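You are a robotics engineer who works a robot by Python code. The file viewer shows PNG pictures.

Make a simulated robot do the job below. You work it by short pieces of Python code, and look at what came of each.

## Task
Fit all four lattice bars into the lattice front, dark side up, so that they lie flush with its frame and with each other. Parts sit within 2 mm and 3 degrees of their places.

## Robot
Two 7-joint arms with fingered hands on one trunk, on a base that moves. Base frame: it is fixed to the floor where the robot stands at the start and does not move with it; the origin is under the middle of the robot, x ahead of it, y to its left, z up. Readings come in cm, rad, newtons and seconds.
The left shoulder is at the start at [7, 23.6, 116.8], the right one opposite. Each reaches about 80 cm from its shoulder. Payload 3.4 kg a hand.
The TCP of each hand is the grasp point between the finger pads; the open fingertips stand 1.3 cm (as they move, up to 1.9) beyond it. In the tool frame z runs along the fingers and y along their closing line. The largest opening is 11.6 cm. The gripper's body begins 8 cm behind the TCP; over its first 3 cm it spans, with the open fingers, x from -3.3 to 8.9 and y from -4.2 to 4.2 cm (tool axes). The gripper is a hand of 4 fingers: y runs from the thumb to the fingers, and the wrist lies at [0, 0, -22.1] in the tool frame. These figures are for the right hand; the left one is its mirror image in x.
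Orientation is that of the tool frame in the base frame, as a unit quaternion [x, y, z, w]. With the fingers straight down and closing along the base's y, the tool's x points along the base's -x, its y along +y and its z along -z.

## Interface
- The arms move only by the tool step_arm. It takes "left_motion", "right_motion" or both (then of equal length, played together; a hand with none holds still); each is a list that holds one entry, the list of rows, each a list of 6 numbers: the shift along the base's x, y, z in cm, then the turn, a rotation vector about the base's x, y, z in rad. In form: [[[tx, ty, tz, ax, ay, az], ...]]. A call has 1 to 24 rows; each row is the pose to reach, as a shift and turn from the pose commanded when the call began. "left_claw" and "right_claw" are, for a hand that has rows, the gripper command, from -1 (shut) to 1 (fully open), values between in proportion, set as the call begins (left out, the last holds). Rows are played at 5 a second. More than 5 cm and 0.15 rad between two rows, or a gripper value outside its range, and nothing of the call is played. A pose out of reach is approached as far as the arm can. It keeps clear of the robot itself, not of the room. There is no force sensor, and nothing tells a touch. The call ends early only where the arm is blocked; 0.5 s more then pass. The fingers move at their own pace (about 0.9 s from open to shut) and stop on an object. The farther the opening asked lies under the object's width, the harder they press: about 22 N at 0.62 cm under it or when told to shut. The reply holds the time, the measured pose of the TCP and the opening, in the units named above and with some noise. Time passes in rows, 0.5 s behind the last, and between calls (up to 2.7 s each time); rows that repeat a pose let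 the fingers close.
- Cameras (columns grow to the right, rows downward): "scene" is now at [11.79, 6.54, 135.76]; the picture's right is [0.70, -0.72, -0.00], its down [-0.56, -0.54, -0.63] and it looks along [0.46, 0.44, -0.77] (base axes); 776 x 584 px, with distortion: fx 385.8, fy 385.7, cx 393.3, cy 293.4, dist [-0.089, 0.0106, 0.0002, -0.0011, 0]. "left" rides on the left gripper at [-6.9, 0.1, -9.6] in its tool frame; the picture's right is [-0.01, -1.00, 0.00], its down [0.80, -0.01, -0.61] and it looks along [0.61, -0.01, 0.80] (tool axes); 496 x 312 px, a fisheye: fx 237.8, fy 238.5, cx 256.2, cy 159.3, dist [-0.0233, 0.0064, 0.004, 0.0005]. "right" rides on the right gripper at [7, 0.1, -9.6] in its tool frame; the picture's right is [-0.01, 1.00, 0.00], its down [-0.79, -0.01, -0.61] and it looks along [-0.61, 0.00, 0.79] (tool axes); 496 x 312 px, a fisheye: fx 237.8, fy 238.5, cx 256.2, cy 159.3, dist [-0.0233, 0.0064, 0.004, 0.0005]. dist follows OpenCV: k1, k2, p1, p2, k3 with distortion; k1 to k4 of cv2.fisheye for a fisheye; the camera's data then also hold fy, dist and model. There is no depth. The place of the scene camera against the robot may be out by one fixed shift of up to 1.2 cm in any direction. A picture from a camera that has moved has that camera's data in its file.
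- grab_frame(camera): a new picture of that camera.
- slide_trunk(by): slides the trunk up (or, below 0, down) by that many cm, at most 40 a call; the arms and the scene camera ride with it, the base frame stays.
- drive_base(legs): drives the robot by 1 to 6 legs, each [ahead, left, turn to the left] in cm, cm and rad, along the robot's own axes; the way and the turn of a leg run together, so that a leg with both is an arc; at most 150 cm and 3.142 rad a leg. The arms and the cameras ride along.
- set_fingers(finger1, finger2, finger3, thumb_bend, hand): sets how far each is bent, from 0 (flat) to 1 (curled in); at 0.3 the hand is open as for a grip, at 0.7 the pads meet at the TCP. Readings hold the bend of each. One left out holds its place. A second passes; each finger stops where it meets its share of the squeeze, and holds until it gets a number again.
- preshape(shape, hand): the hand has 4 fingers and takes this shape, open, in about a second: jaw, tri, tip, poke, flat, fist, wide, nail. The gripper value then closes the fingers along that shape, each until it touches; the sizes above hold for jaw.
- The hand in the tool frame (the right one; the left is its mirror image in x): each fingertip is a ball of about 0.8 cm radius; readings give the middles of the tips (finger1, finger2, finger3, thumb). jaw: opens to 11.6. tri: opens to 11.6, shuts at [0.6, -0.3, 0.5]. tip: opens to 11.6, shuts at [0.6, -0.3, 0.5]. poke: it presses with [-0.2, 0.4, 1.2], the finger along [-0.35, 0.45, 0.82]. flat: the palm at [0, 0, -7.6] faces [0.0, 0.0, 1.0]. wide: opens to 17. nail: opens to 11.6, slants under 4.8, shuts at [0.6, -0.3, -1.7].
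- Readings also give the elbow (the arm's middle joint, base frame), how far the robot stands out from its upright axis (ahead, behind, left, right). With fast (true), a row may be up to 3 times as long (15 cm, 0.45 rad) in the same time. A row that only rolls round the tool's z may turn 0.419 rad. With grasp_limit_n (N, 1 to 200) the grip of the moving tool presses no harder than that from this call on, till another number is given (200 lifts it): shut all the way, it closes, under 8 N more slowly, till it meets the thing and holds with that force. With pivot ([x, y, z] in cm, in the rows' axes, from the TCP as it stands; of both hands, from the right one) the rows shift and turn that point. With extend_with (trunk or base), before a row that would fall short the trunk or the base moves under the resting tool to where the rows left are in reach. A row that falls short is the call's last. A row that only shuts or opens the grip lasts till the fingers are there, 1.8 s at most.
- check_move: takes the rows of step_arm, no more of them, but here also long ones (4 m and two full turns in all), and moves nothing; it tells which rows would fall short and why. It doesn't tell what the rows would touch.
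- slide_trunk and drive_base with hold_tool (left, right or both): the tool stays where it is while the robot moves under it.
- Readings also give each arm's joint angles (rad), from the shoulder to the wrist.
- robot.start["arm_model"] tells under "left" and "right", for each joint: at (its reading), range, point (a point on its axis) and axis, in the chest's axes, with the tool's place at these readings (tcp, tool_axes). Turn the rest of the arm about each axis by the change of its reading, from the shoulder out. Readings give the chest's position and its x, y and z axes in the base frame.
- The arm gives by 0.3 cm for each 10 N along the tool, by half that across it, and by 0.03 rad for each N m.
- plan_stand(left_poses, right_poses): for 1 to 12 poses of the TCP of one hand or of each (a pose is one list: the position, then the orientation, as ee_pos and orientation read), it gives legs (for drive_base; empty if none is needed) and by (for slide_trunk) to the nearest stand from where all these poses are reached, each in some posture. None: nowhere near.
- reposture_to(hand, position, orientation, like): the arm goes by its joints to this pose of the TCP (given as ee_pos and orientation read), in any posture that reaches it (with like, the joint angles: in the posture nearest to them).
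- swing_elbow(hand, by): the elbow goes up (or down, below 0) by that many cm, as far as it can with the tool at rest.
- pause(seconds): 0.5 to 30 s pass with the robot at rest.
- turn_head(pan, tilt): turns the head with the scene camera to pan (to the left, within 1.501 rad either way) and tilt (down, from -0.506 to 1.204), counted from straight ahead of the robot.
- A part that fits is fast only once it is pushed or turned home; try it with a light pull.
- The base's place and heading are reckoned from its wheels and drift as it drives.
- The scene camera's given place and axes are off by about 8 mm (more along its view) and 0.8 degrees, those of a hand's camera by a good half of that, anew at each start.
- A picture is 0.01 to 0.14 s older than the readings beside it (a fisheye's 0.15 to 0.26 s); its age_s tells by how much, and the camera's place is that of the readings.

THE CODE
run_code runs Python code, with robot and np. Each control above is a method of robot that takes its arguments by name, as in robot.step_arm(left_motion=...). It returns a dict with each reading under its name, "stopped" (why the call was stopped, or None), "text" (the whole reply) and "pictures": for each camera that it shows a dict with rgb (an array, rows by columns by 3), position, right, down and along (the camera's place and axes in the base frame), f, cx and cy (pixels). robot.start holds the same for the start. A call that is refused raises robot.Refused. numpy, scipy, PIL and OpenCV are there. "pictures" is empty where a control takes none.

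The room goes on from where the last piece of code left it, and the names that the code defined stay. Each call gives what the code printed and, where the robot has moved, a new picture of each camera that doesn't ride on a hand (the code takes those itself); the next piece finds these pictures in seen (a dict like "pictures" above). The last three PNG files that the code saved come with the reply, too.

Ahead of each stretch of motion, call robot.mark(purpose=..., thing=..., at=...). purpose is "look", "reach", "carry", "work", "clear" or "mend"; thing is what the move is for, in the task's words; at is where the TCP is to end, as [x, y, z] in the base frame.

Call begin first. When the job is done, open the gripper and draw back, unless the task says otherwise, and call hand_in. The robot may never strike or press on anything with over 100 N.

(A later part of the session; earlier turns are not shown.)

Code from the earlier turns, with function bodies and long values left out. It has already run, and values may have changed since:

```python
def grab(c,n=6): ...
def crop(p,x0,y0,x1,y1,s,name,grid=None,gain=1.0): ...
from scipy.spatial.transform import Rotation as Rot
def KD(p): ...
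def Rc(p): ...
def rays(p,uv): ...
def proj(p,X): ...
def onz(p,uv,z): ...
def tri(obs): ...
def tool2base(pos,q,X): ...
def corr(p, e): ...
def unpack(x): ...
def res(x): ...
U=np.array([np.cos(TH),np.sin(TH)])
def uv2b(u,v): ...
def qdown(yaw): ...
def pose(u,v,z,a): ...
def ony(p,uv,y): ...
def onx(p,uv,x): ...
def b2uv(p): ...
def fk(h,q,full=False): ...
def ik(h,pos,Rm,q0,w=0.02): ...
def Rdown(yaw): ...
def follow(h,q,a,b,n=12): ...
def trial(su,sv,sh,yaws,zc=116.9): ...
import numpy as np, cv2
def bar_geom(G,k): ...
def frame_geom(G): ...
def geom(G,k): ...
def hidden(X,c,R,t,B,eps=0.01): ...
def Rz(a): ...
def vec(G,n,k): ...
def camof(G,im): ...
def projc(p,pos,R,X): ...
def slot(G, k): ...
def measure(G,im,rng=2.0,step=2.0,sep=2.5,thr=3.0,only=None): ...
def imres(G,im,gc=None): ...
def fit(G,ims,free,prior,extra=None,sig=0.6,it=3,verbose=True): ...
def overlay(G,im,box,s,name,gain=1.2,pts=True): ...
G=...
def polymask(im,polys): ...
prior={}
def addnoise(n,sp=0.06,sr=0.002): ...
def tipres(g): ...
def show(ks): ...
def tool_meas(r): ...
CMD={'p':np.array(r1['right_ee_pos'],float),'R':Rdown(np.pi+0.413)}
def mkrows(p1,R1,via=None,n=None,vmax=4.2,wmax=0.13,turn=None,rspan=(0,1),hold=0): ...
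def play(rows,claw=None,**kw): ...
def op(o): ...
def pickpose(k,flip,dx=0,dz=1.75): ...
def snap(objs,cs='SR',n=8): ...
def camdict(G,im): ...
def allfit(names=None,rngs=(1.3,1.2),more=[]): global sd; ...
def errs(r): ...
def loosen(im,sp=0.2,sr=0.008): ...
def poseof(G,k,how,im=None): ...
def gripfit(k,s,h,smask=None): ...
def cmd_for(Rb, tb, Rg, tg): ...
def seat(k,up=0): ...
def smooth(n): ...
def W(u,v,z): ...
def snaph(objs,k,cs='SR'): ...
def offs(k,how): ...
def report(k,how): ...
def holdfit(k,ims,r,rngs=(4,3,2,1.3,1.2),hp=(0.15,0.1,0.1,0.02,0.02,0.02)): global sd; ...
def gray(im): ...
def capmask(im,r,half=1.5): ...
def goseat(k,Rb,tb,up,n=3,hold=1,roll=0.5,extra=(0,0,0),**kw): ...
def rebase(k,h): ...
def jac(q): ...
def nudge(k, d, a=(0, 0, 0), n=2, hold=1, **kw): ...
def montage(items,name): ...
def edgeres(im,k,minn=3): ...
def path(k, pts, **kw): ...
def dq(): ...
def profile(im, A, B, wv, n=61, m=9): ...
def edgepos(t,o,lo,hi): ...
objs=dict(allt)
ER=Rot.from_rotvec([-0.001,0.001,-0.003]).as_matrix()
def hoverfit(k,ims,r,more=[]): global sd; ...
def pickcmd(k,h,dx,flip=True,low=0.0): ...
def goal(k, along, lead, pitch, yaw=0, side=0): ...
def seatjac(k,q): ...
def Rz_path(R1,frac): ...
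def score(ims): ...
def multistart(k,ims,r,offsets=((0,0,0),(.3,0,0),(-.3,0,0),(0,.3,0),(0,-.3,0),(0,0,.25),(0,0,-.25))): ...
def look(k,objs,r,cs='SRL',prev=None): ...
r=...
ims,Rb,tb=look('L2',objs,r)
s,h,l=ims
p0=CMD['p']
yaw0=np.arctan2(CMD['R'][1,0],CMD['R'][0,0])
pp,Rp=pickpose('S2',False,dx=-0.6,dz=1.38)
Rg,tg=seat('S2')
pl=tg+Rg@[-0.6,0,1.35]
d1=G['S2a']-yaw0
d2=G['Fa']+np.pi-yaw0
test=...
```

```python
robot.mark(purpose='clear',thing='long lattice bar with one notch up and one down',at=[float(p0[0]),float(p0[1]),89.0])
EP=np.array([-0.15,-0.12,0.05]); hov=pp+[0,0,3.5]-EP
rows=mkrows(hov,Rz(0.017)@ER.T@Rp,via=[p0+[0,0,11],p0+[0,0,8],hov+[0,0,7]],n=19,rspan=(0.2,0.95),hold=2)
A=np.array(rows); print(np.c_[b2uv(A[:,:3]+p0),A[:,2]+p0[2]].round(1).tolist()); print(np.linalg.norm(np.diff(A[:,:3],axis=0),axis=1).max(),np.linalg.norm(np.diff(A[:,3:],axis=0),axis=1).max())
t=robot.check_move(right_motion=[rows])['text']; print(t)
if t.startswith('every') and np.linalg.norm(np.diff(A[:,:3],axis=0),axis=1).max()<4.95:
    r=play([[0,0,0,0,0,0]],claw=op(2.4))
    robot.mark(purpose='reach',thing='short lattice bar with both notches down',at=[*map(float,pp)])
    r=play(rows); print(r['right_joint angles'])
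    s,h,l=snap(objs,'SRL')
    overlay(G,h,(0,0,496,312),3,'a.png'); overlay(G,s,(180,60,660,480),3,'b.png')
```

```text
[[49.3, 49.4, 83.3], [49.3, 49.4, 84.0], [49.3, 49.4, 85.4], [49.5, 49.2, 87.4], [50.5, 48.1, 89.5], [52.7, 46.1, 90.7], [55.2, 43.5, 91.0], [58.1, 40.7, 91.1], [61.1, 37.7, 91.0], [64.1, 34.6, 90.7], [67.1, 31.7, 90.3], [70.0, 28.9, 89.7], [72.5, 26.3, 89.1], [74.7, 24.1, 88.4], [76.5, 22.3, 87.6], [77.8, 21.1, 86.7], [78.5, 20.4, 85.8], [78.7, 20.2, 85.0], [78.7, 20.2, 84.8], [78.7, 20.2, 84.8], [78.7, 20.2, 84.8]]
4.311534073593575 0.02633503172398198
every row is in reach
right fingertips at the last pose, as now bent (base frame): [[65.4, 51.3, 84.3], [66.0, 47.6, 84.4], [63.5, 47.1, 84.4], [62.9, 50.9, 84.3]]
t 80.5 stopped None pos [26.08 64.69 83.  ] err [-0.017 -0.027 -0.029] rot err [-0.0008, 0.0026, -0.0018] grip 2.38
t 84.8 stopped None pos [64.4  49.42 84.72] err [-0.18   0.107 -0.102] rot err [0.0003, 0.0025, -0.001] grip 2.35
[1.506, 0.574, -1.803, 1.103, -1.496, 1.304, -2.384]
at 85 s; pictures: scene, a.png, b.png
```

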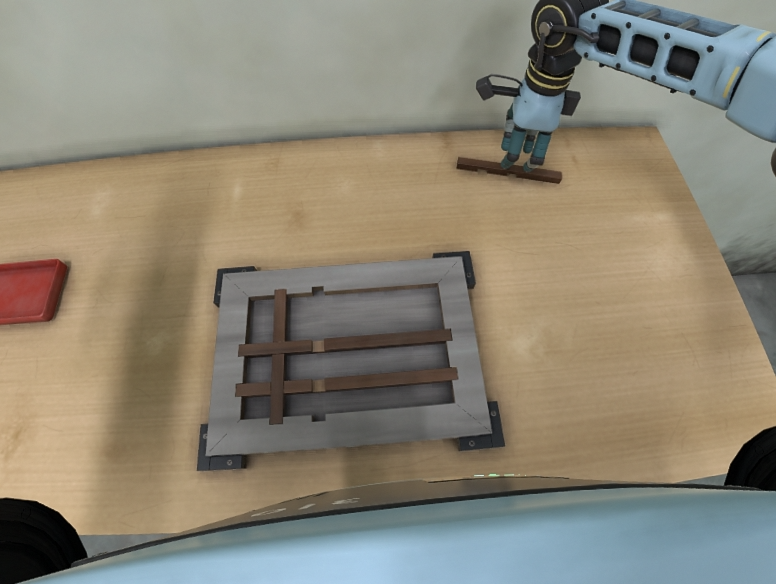

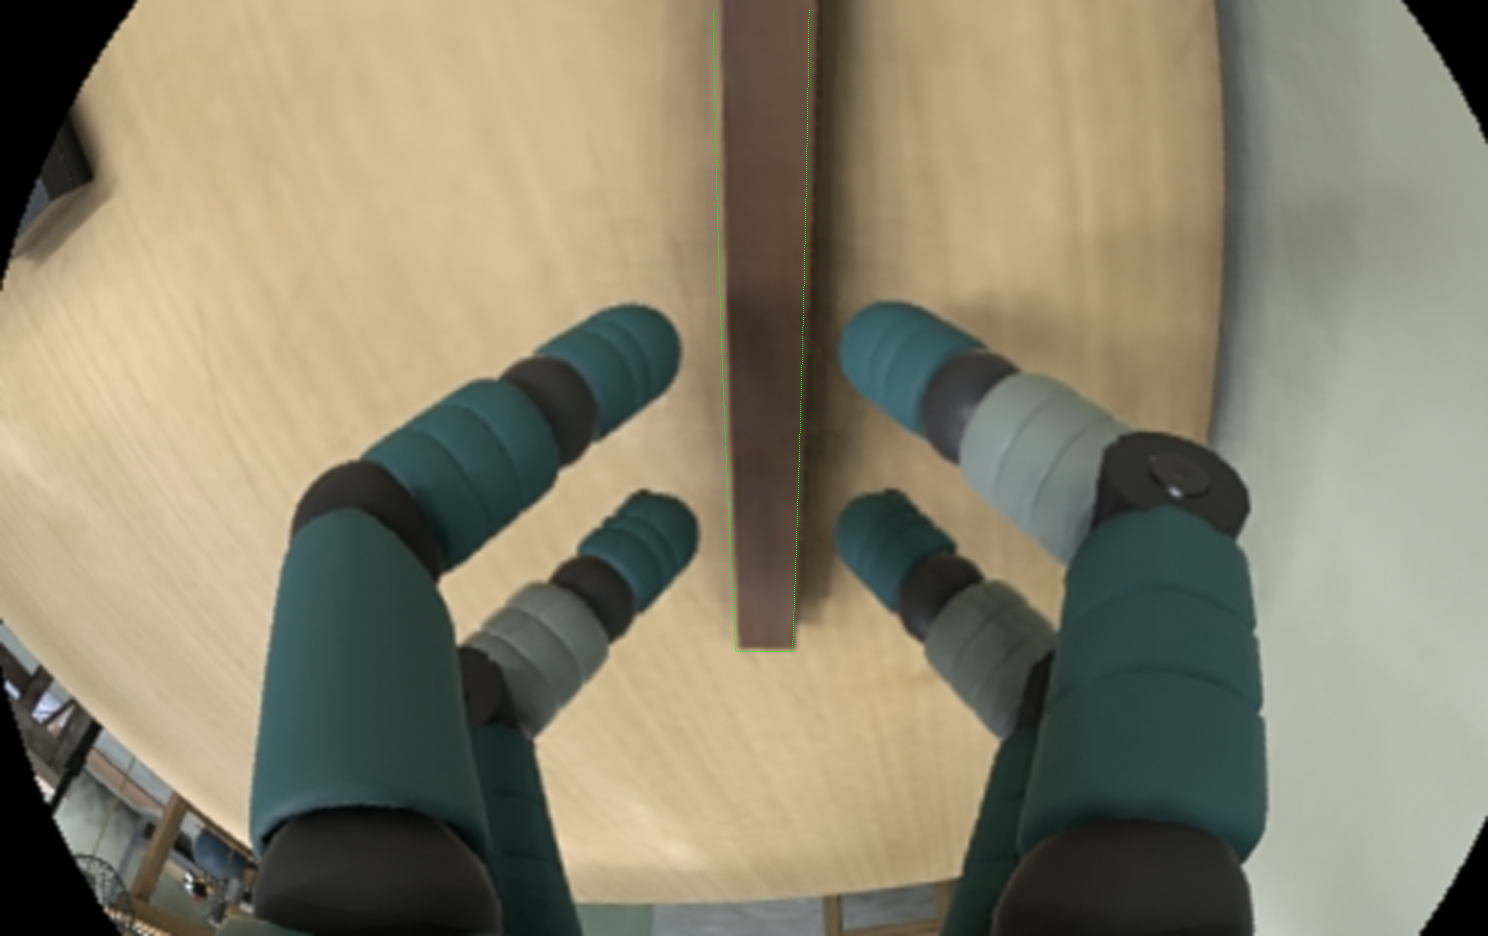

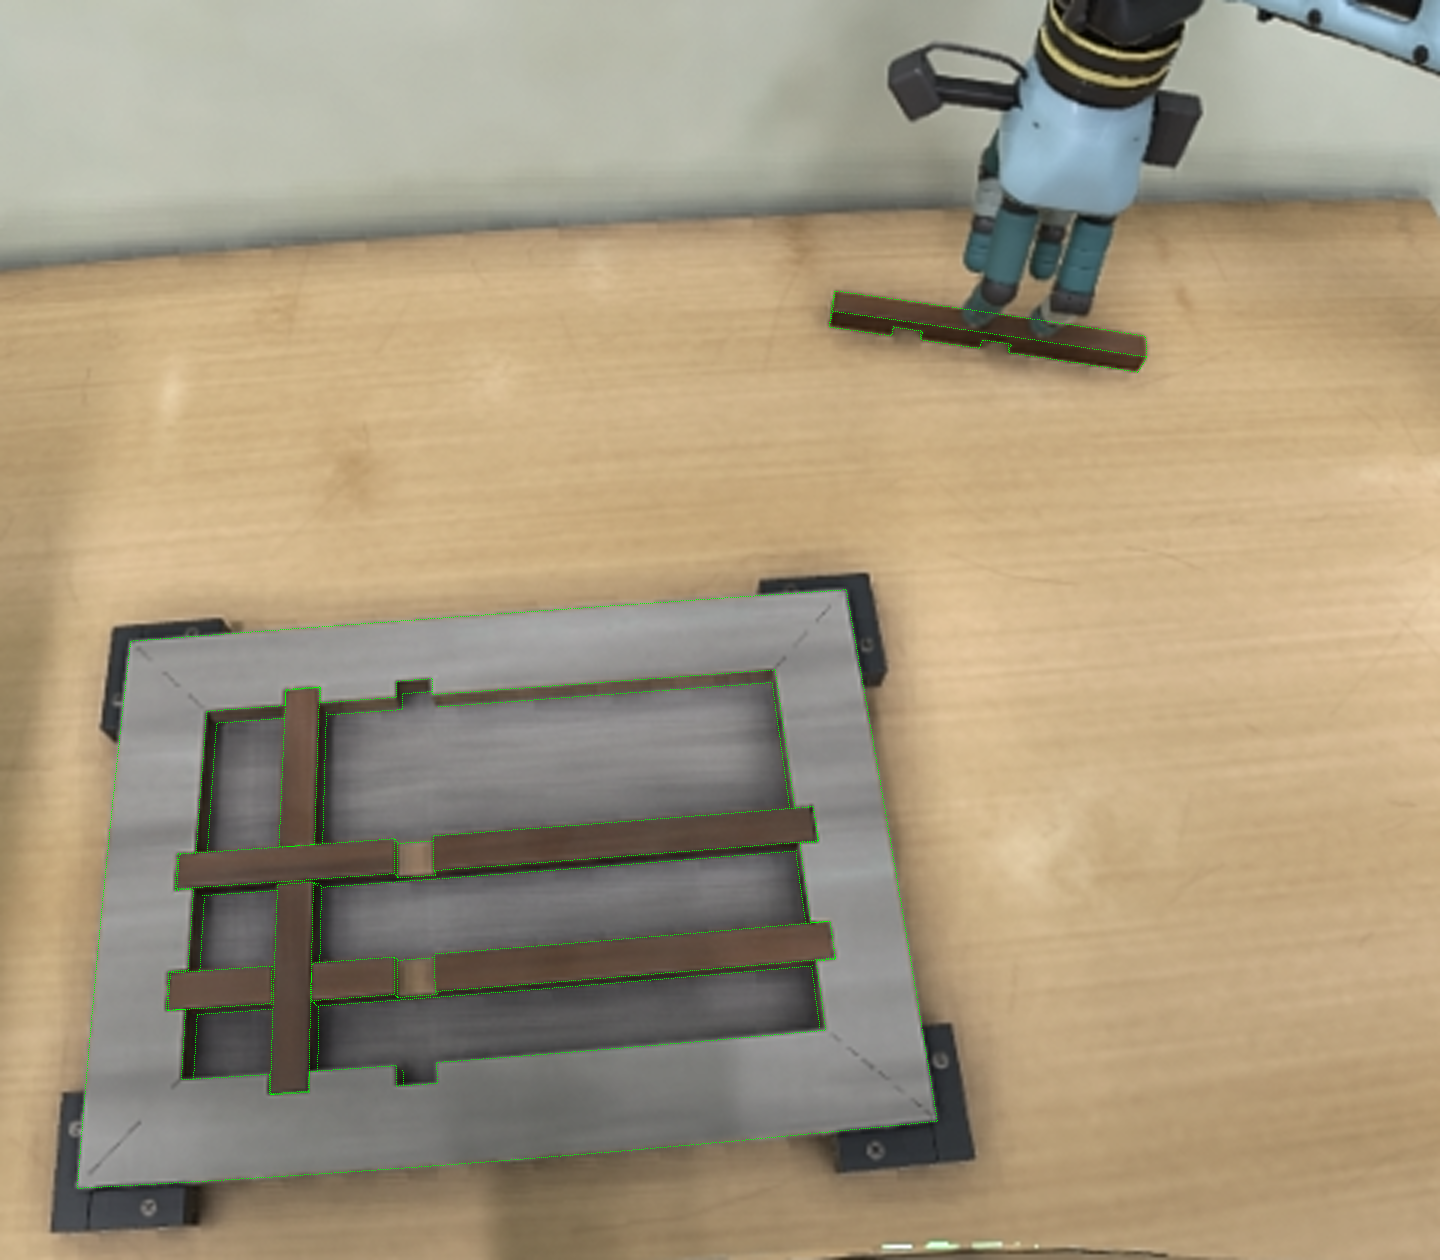

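```python
hoverfit('S2',[s,h,l],r,[f'{k}in_{j}' for k in ('L1','S1','L2') for j in range(6)])
for k in ('L1','S1','L2'): report(k,k+'in')
tp,tR=pickcmd('S2',h,-0.55,flip=False,low=0.0); print(tp-CMD['p'],Rot.from_matrix(tR@CMD['R'].T).as_rotvec(),tp+EP-pp)
if np.linalg.norm((tp+EP-pp))<0.6:
    r=play(mkrows(tp,tR,n=6,hold=1))
    r=play([[0,0,0,0,0,0]],claw=-1,grasp_limit_n=14); print(r['right_fingertips'])
    s,h=snap(objs,'SR'); capmask(s,r)
    Rb,tb=gripfit('S2',s,h); print('TCP in bar',Rb.T@(tool_meas(r)[0]-tb))
    overlay(G,h,(0,0,496,312),3,'a.png'); overlay(G,s,(440,100,590,200),8,'b.png')
```

```text
S35:1308/0.21 R35:210/0.21 L35:439/0.13
S2 shift [-0.001 -0.031 -0.002]
L1: along -0.38 side 0.22 up 1.11 mm; roll,pitch,yaw [-1.8 -1.1  0.6] mrad; notched end side 0.30 up 1.27; other end side 0.14 up 0.96
S1: along 0.00 side -0.03 up 0.65 mm; roll,pitch,yaw [11.3  1.2  0.8] mrad; notched end side 0.05 up 0.54; other end side -0.11 up 0.75
L2: along -0.25 side -0.34 up 0.75 mm; roll,pitch,yaw [-8.8 -0.6 -0.2] mrad; notched end side -0.36 up 0.84; other end side -0.32 up 0.66
[ 0.012 -0.393 -3.475] [-0.007 -0.002 -0.002] [ 0.012 -0.393  0.025]
t 86.4 stopped None pos [64.5  48.89 81.27] err [-0.091 -0.03  -0.077] rot err [0.0015, 0.0012, -0.0038] grip 2.35
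t 87.3 stopped None pos [64.49 48.88 81.31] err [-0.101 -0.04  -0.037] rot err [0.0015, 0.0012, -0.0038] grip 1.15
[[1.88, 1.63, 0.49], [-1.87, 1.49, 0.54], [-1.92, -1.51, 0.54], [1.91, -1.42, 0.44]]
S36:1284/0.26 R36:173/0.29
S36:1285/0.23 R36:175/0.32
S36:1270/0.22 R36:174/0.32
S36:1266/0.21 R36:174/0.32
moved [-0.0601, -0.0618, 0.0041] cam noise [0.01, 0.059, 0.07] [0.0007, -0.0005, 0.0007]
TCP in bar [-0.837 -0.083  1.318]
at 87 s; pictures: scene, a.png, b.png
```

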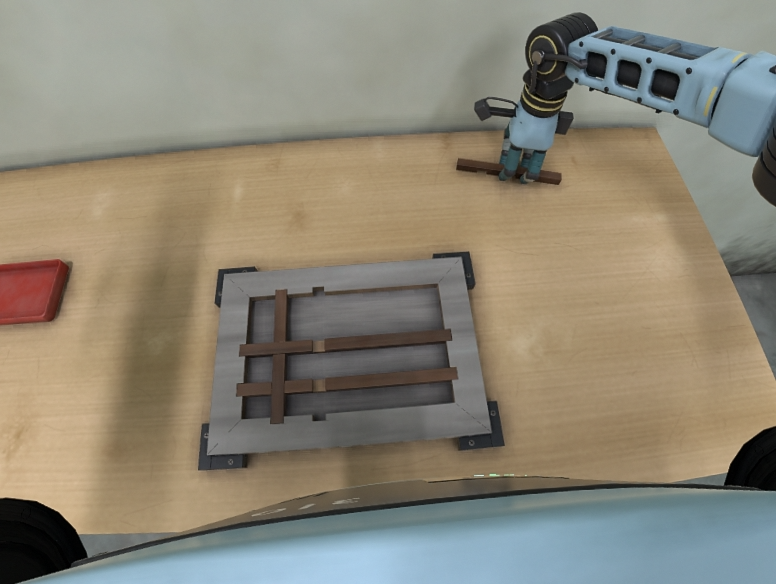

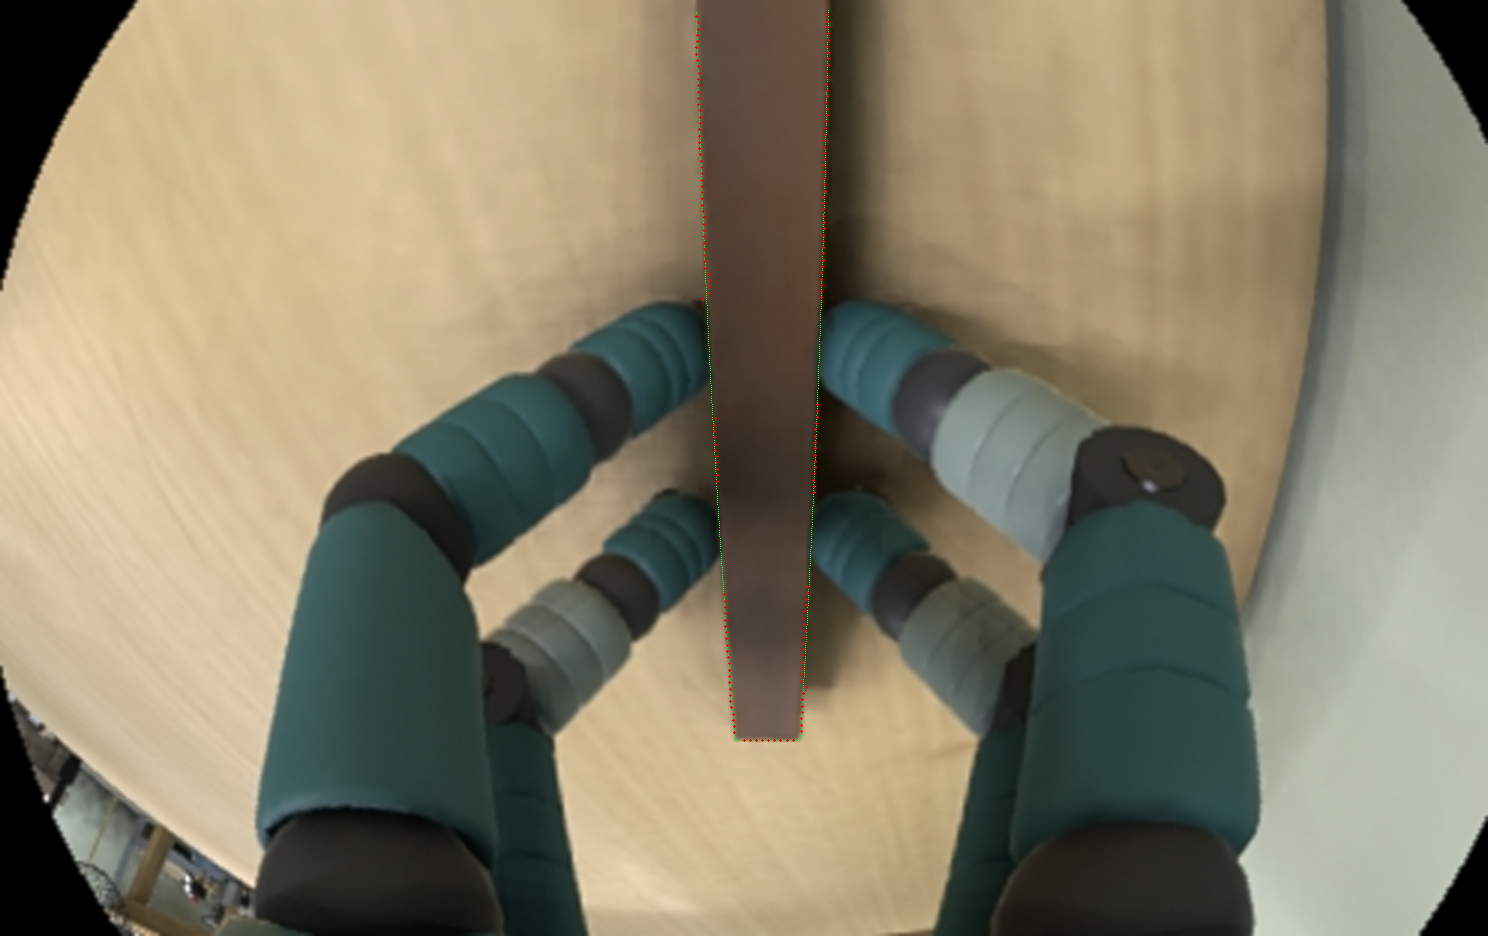

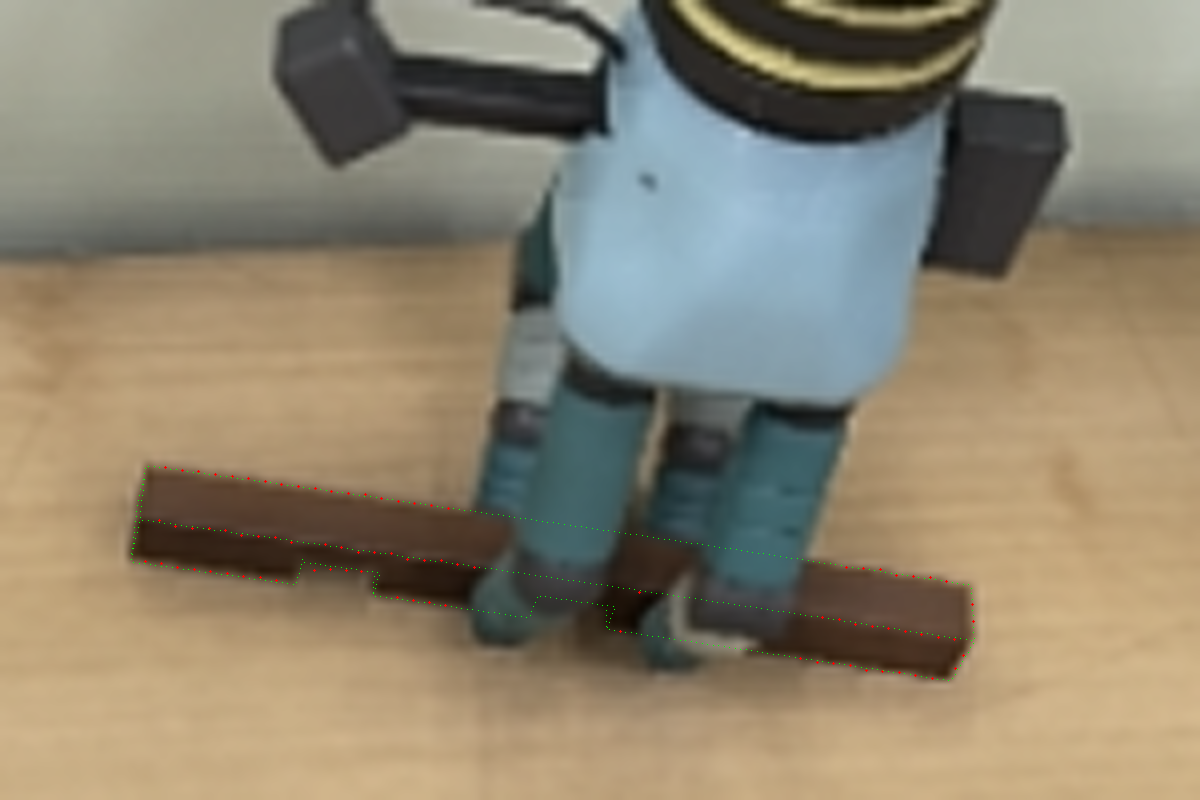

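```python
q=camdict(G,s)
for uv in [(440+503/8-.5,100+615/8-.5),(440+670/8-.5,100+640/8-.5)]:
    print(Rb.T@(onz(q,[uv],G['zt']+0.85)[0]-tb))
Rg,tg=goal('S2',-5,7,22); tp,tR=cmd_for(Rb,tb,Rg,tg); p0=CMD['p']
rows=mkrows(tp,tR,via=[p0+[0,0,10],p0+np.r_[-U*2,8],tp+np.r_[U*4,6]],n=21,rspan=(0.04,1.0),hold=3)
A=np.array(rows); print(np.c_[b2uv(A[:,:3]+p0),A[:,2]+p0[2],A[:,5]].round(2).tolist()); m1,m2=np.linalg.norm(np.diff(A[:,:3],axis=0),axis=1).max(),np.linalg.norm(np.diff(A[:,3:],axis=0),axis=1).max(); print(m1,m2)
t=robot.check_move(right_motion=[rows])['text']; print(t)
if t.startswith('every') and m2<0.15 and m1<5:
    robot.mark(purpose='carry',thing='short lattice bar with both notches down',at=[*map(float,pl)])
    r=play(rows); print(r['right_joint angles'])
    ims,Rb,tb=look('S2',objs,r); s,h,l=ims
    overlay(G,h,(0,0,496,312),3,'a.png'); overlay(G,s,(180,230,500,480),4,'b.png'); overlay(G,l,(330,0,496,180),6,'c.png')
```

```text
[1.05  1.608 0.85 ]
[-2.582  1.625  0.85 ]
[[78.57, 19.79, 81.54, 0.0], [78.56, 19.79, 82.17, 0.02], [78.52, 19.81, 83.31, 0.06], [78.33, 19.96, 84.98, 0.12], [77.6, 20.68, 86.91, 0.2], [76.09, 22.42, 88.29, 0.3], [74.15, 24.8, 89.03, 0.4], [71.98, 27.54, 89.41, 0.52], [69.65, 30.53, 89.59, 0.65], [67.22, 33.66, 89.63, 0.78], [64.76, 36.83, 89.56, 0.92], [62.32, 39.94, 89.39, 1.05], [59.96, 42.9, 89.13, 1.18], [57.75, 45.61, 88.79, 1.31], [55.73, 48.0, 88.35, 1.43], [53.95, 49.98, 87.83, 1.54], [52.45, 51.5, 87.23, 1.63], [51.29, 52.51, 86.57, 1.71], [50.49, 53.01, 85.92, 1.76], [50.09, 53.15, 85.46, 1.8], [49.98, 53.16, 85.3, 1.81], [49.98, 53.16, 85.3, 1.81], [49.98, 53.16, 85.3, 1.81], [49.98, 53.16, 85.3, 1.81]]
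4.015485519440058 0.13467565638313572
every row is in reach
right fingertips at the last pose, as now bent (base frame): [[22.7, 69.1, 84.7], [26.2, 70.5, 84.8], [27.4, 67.8, 84.8], [23.9, 66.3, 84.7]]
t 92.2 stopped None pos [25.07 68.4  85.37] err [-0.164 -0.059  0.068] rot err [-0.0047, 0.0062, -0.0027] grip 1.31
[1.538, -0.037, -1.843, 1.784, -1.688, 1.318, -2.882]
(0, 0, 0) 742; (0, 0.25, -0.1) 742; (0, -0.25, 0) 742; (0, 0, -0.25) 742; (0, 0, 0.2) 742; 
S37:792/0.22 R37:1034/0.21 L37:394/0.13
in-hand shift [-0.0315, -0.032, 0.0989, 0.0069, -0.004, -0.0003] sd [0.0438, 0.0196, 0.0212, 0.0155, 0.0032, 0.0008]
S2: along -5.29 side -0.37 up 24.15 mm; roll,pitch,yaw [ 4.5 15.8  1.9] mrad; notched end side -0.21 up 22.72; other end side -0.54 up 25.59
at 92 s; pictures: scene, a.png, b.png, c.png
```

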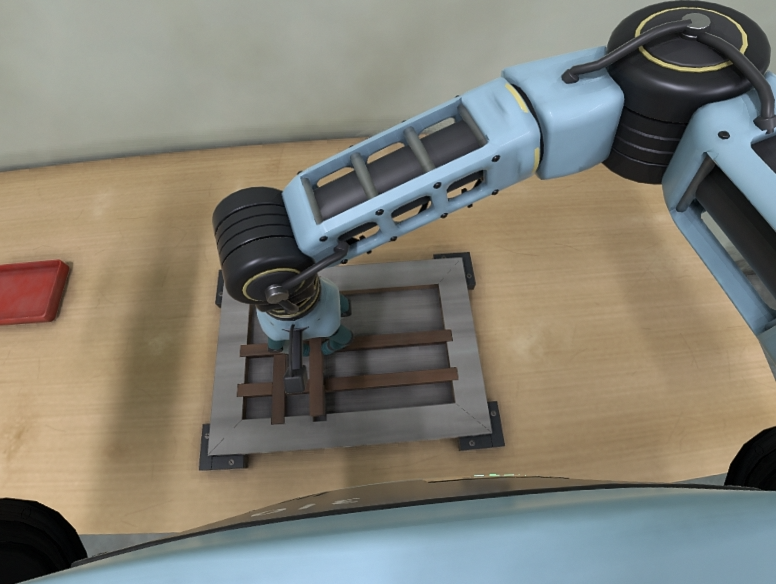

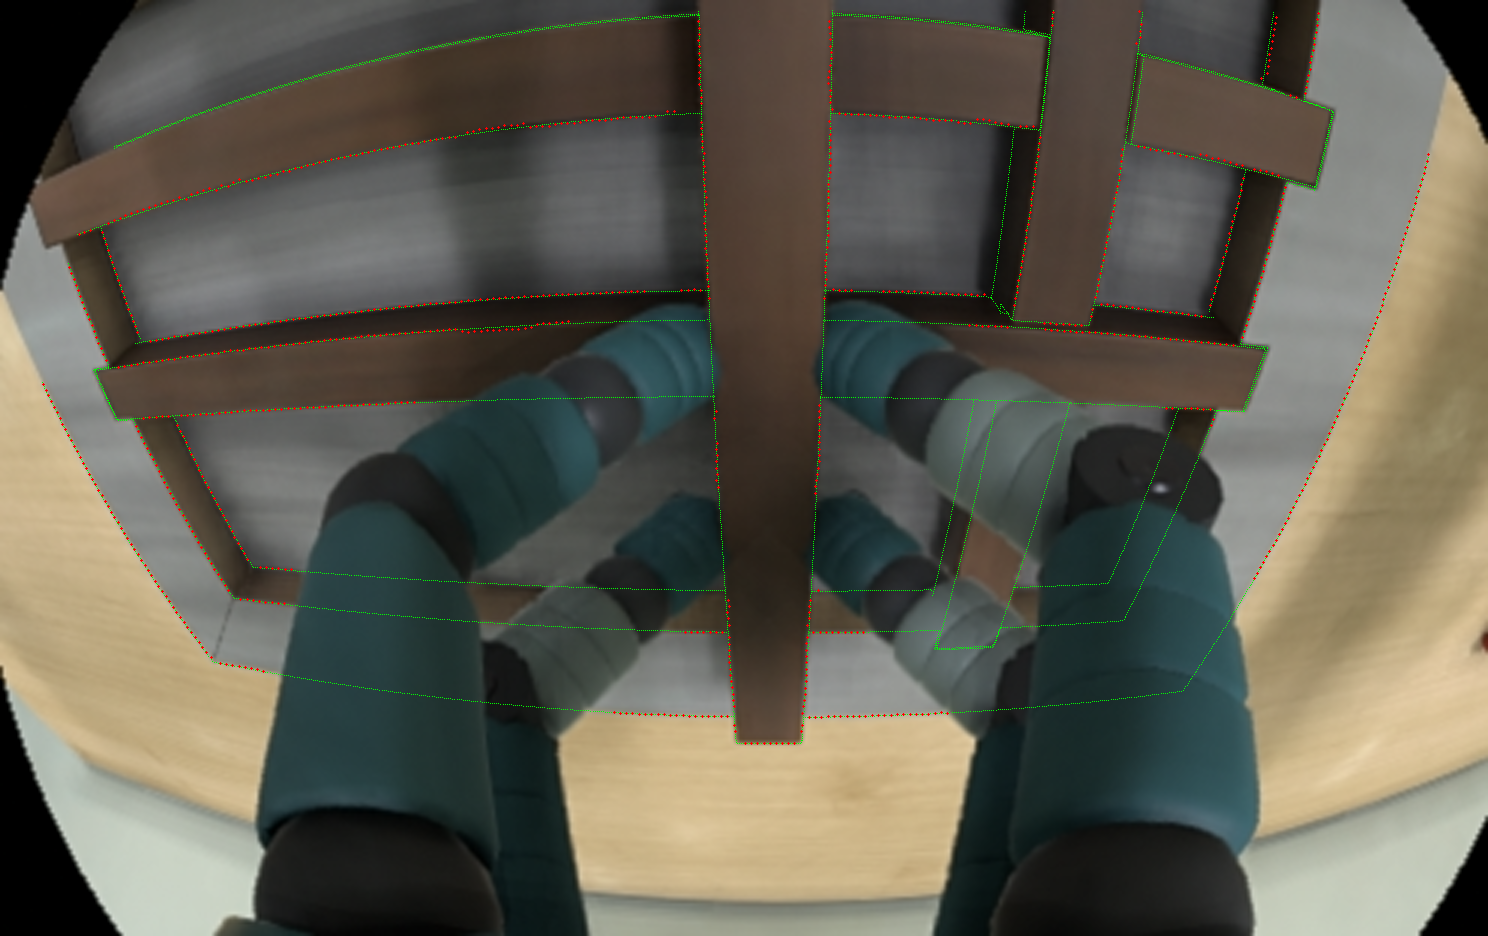

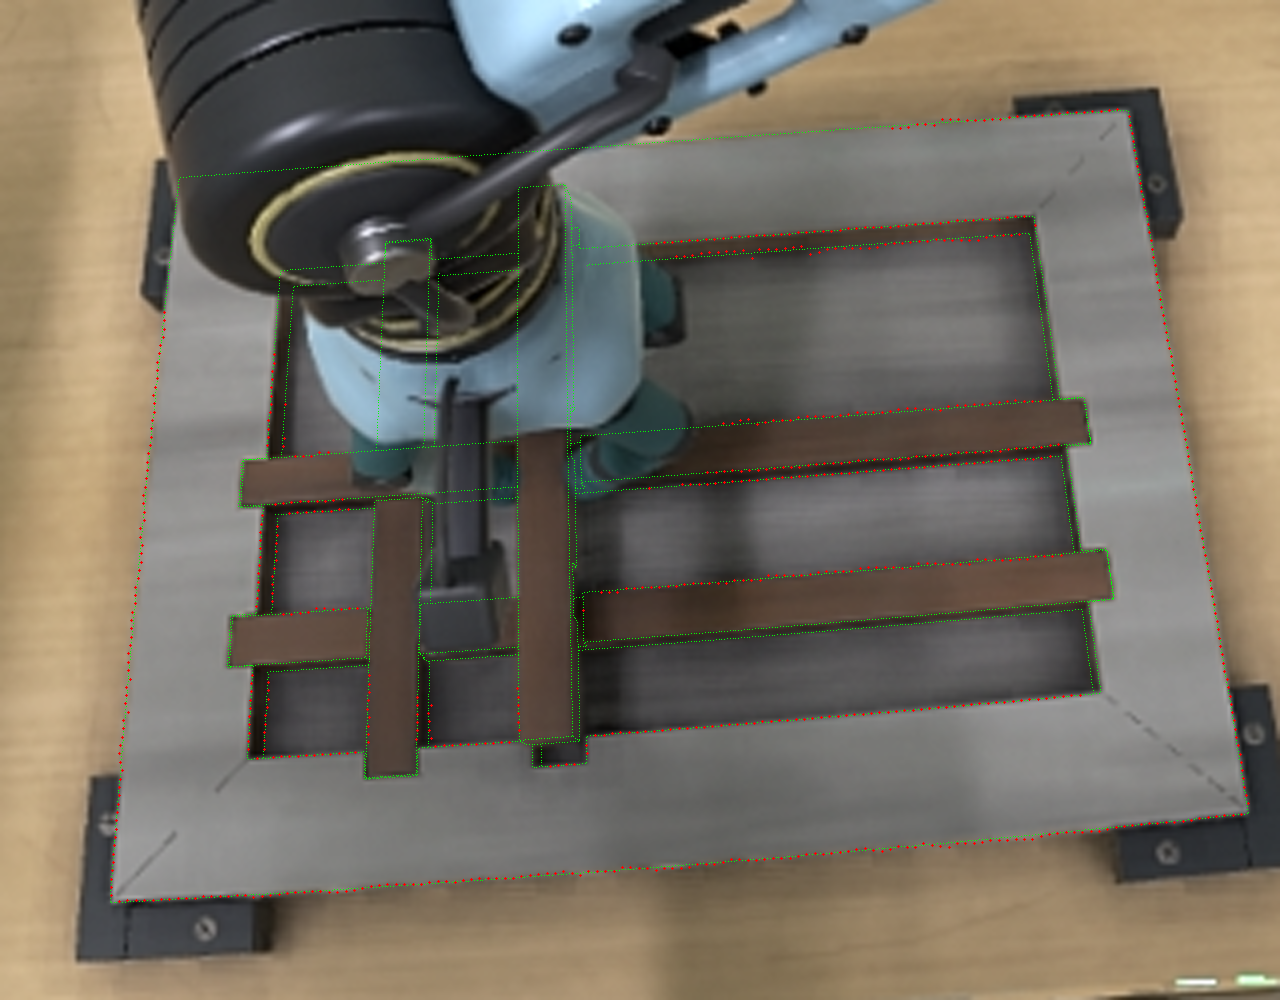

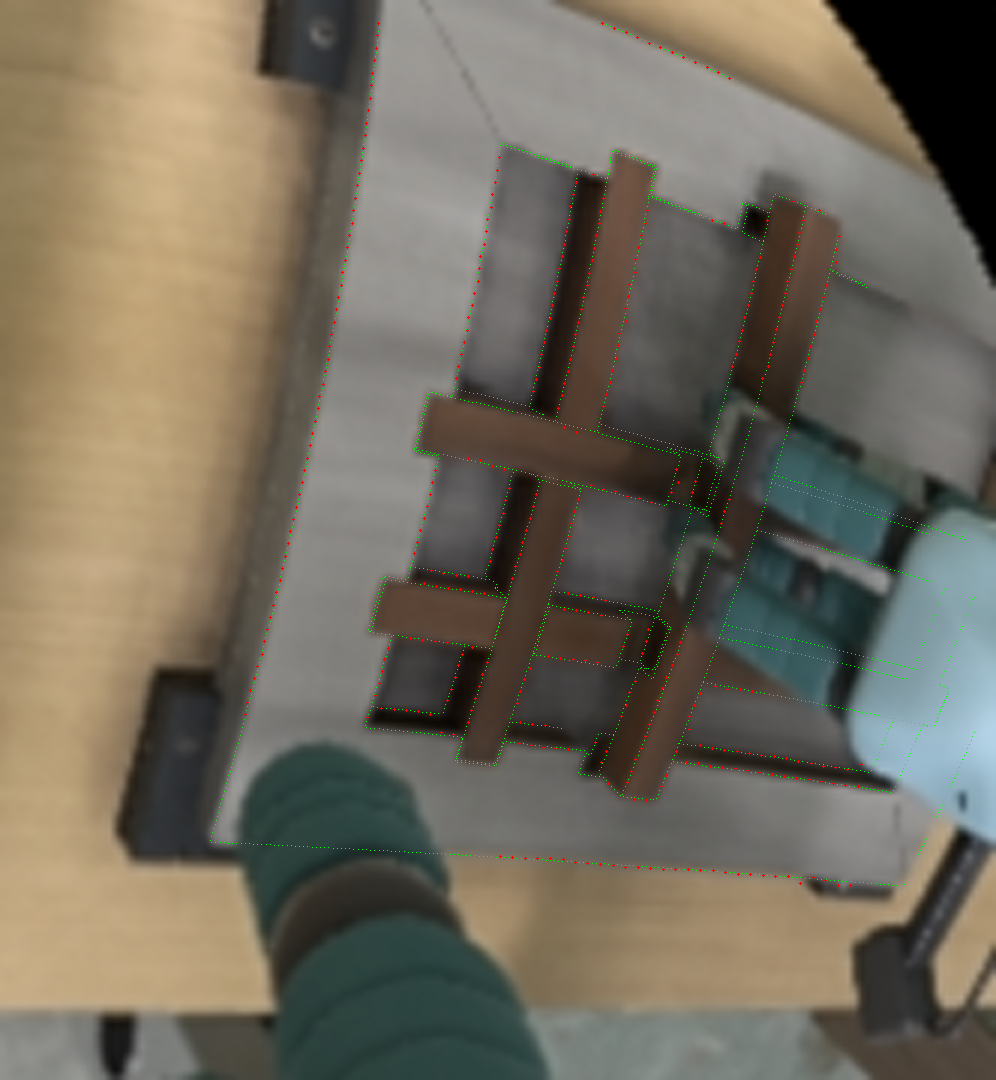

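```python
r=nudge('S2',[2.8,0.3,-6.6],[0,5,-1],n=4,hold=3); dq()
ims,Rb,tb=look('S2',objs,r); s,h,l=ims
```

```text
t 93.7 stopped None pos [24.74 68.25 84.78] err [-0.248 -0.071  0.138] rot err [-0.0023, -0.0005, 0.0003] grip 1.31
dq [-0.009 -0.01  -0.016 -0.002 -0.019 -0.009  0.018]
(0, 0, 0) 719; (0, 0.25, -0.1) 719; (0, -0.25, 0) 719; (0, 0, -0.25) 719; (0, 0, 0.2) 719; 
S38:741/0.22 R38:1042/0.23 L38:378/0.12
in-hand shift [-0.0477, -0.0272, 0.0702, 0.0057, -0.0016, 0.0003] sd [0.0429, 0.0199, 0.0226, 0.0158, 0.0033, 0.0008]
S2: along -2.98 side -0.66 up 17.00 mm; roll,pitch,yaw [ 5.  24.7  1.9] mrad; notched end side -0.49 up 14.75; other end side -0.84 up 19.25
at 94 s; pictures: scene
```

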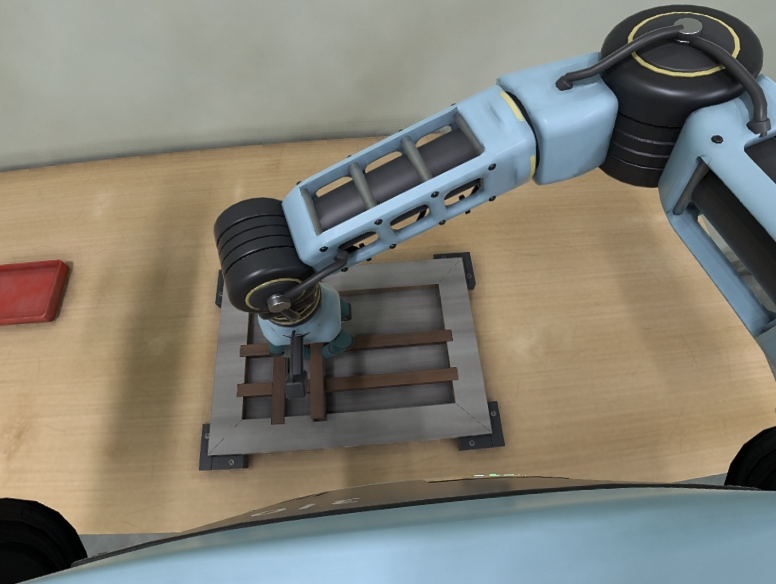

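```python
robot.mark(purpose='work',thing='short lattice bar with both notches down',at=[*map(float,pl)])
r=path('S2',[[0.4,0.6,-0.4,0,0,0],[0.8,0.8,-1.1,0,0,0],[1.0,0.9,-2.0,0,0,0]]+[[1.1,1.0,-2.6,0,0,0]]*4); dq()
ims,Rb,tb=look('S2',objs,r); s,h,l=ims
```

```text
t 95.2 stopped None pos [24.68 68.25 84.29] err [-0.246  0.064 -0.092] rot err [-0.0023, -0.0005, 0.0003] grip 1.31
dq [-0.004  0.    -0.009  0.003 -0.007 -0.005  0.005]
(0, 0, 0) 734; (0, 0.25, -0.1) 734; (0, -0.25, 0) 734; (0, 0, -0.25) 734; (0, 0, 0.2) 734; 
S39:722/0.23 R39:1016/0.20 L39:368/0.13
in-hand shift [-0.0468, -0.0285, 0.0744, 0.0056, -0.0017, -0.0002] sd [0.05, 0.0201, 0.0283, 0.016, 0.0039, 0.001]
S2: along -1.63 side 0.15 up 13.27 mm; roll,pitch,yaw [ 5.2 24.8  0.7] mrad; notched end side 0.22 up 11.02; other end side 0.09 up 15.52
at 95 s; pictures: scene
```

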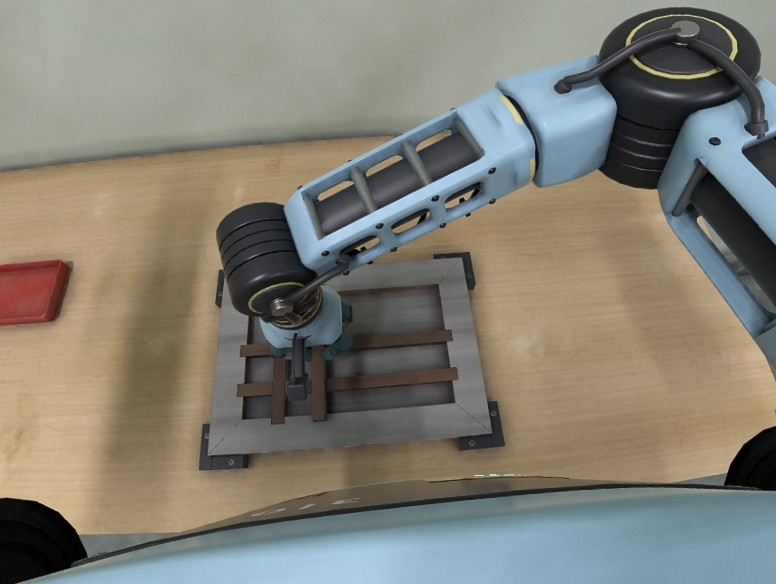

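```python
r=path('S2',[[1.1,0,-0.3,0,0,0],[2.0,0,-0.6,0,0,0],[2.3,0,-1.3,0,0,0],[2.3,0,-2.1,0,0,0]]+[[2.3,0,-2.8,0,0,0]]*4); dq()
ims,Rb,tb=look('S2',objs,r); s,h,l=ims
```

```text
t 96.9 stopped None pos [24.63 68.08 84.22] err [-0.085 -0.015  0.118] rot err [-0.0027, 0.0014, -0.0017] grip 1.23
dq [-0.003  0.    -0.003  0.004 -0.003 -0.004  0.007]
(0, 0, 0) 768; (0, 0.25, -0.1) 768; (0, -0.25, 0) 769; (0, 0, -0.25) 768; (0, 0, 0.2) 768; 
S40:717/0.25 R40:1065/0.19 L40:374/0.14
in-hand shift [-0.06, -0.0094, 0.0749, 0.0036, -0.0126, -0.0] sd [0.0525, 0.0201, 0.0276, 0.0161, 0.004, 0.0009]
S2: along -0.36 side 0.37 up 11.74 mm; roll,pitch,yaw [ 2.8 12.1  0.3] mrad; notched end side 0.39 up 10.64; other end side 0.34 up 12.84
at 97 s; pictures: scene
```

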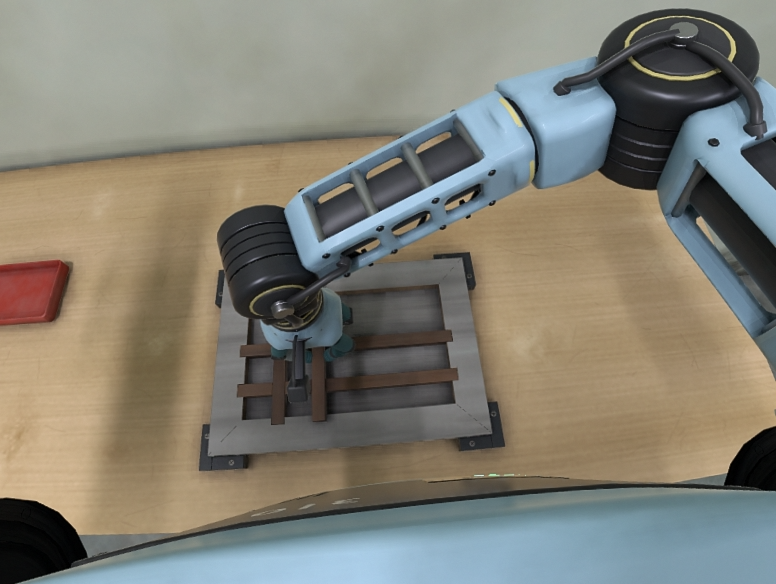

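```python
r=path('S2',[[0,0,-1.2,0,0,0],[-0.6,-0.1,-3,0,-2,0],[-0.9,-0.2,-5.2,0,-5,0],[-1.0,-0.2,-7.4,0,-8,0],[-1.0,-0.2,-9.4,0,-11,0],[-1.0,-0.2,-10.8,0,-13,0]]+[[-1.0,-0.2,-11.4,0,-14,0]]*4); dq(); print(r['right_fingertips'])
ims,Rb,tb=look('S2',objs,r); s,h,l=ims
overlay(G,h,(0,0,496,312),3,'a.png',pts=False); crop(s['p'],200,260,500,440,5,'b.png',gain=1.3); crop(l['p'],380,0,496,150,7,'c.png',gain=1.3)
```

```text
t 99.0 stopped None pos [24.63 68.08 83.08] err [-0.169 -0.073  0.118] rot err [-0.0059, 0.001, -0.0036] grip 1.23
dq [-0.025 -0.005 -0.016 -0.031 -0.004 -0.017 -0.021]
[[1.9, 1.47, 0.44], [-1.86, 1.3, 0.44], [-1.88, -1.28, 0.35], [1.89, -1.31, 0.36]]
(0, 0, 0) 695; (0, 0.25, -0.1) 695; (0, -0.25, 0) 694; (0, 0, -0.25) 695; (0, 0, 0.2) 695; 
S41:722/0.28 R41:1005/0.24 L41:352/0.14
in-hand shift [-0.0005, 0.0173, 0.0355, -0.0003, -0.0045, 0.0046] sd [0.15, 0.0223, 0.0266, 0.0174, 0.0043, 0.0011]
S2: along 0.15 side 0.22 up 0.61 mm; roll,pitch,yaw [-1.3  3.3  3.2] mrad; notched end side 0.51 up 0.31; other end side -0.06 up 0.91
at 99 s; pictures: scene, a.png, b.png, c.png
```

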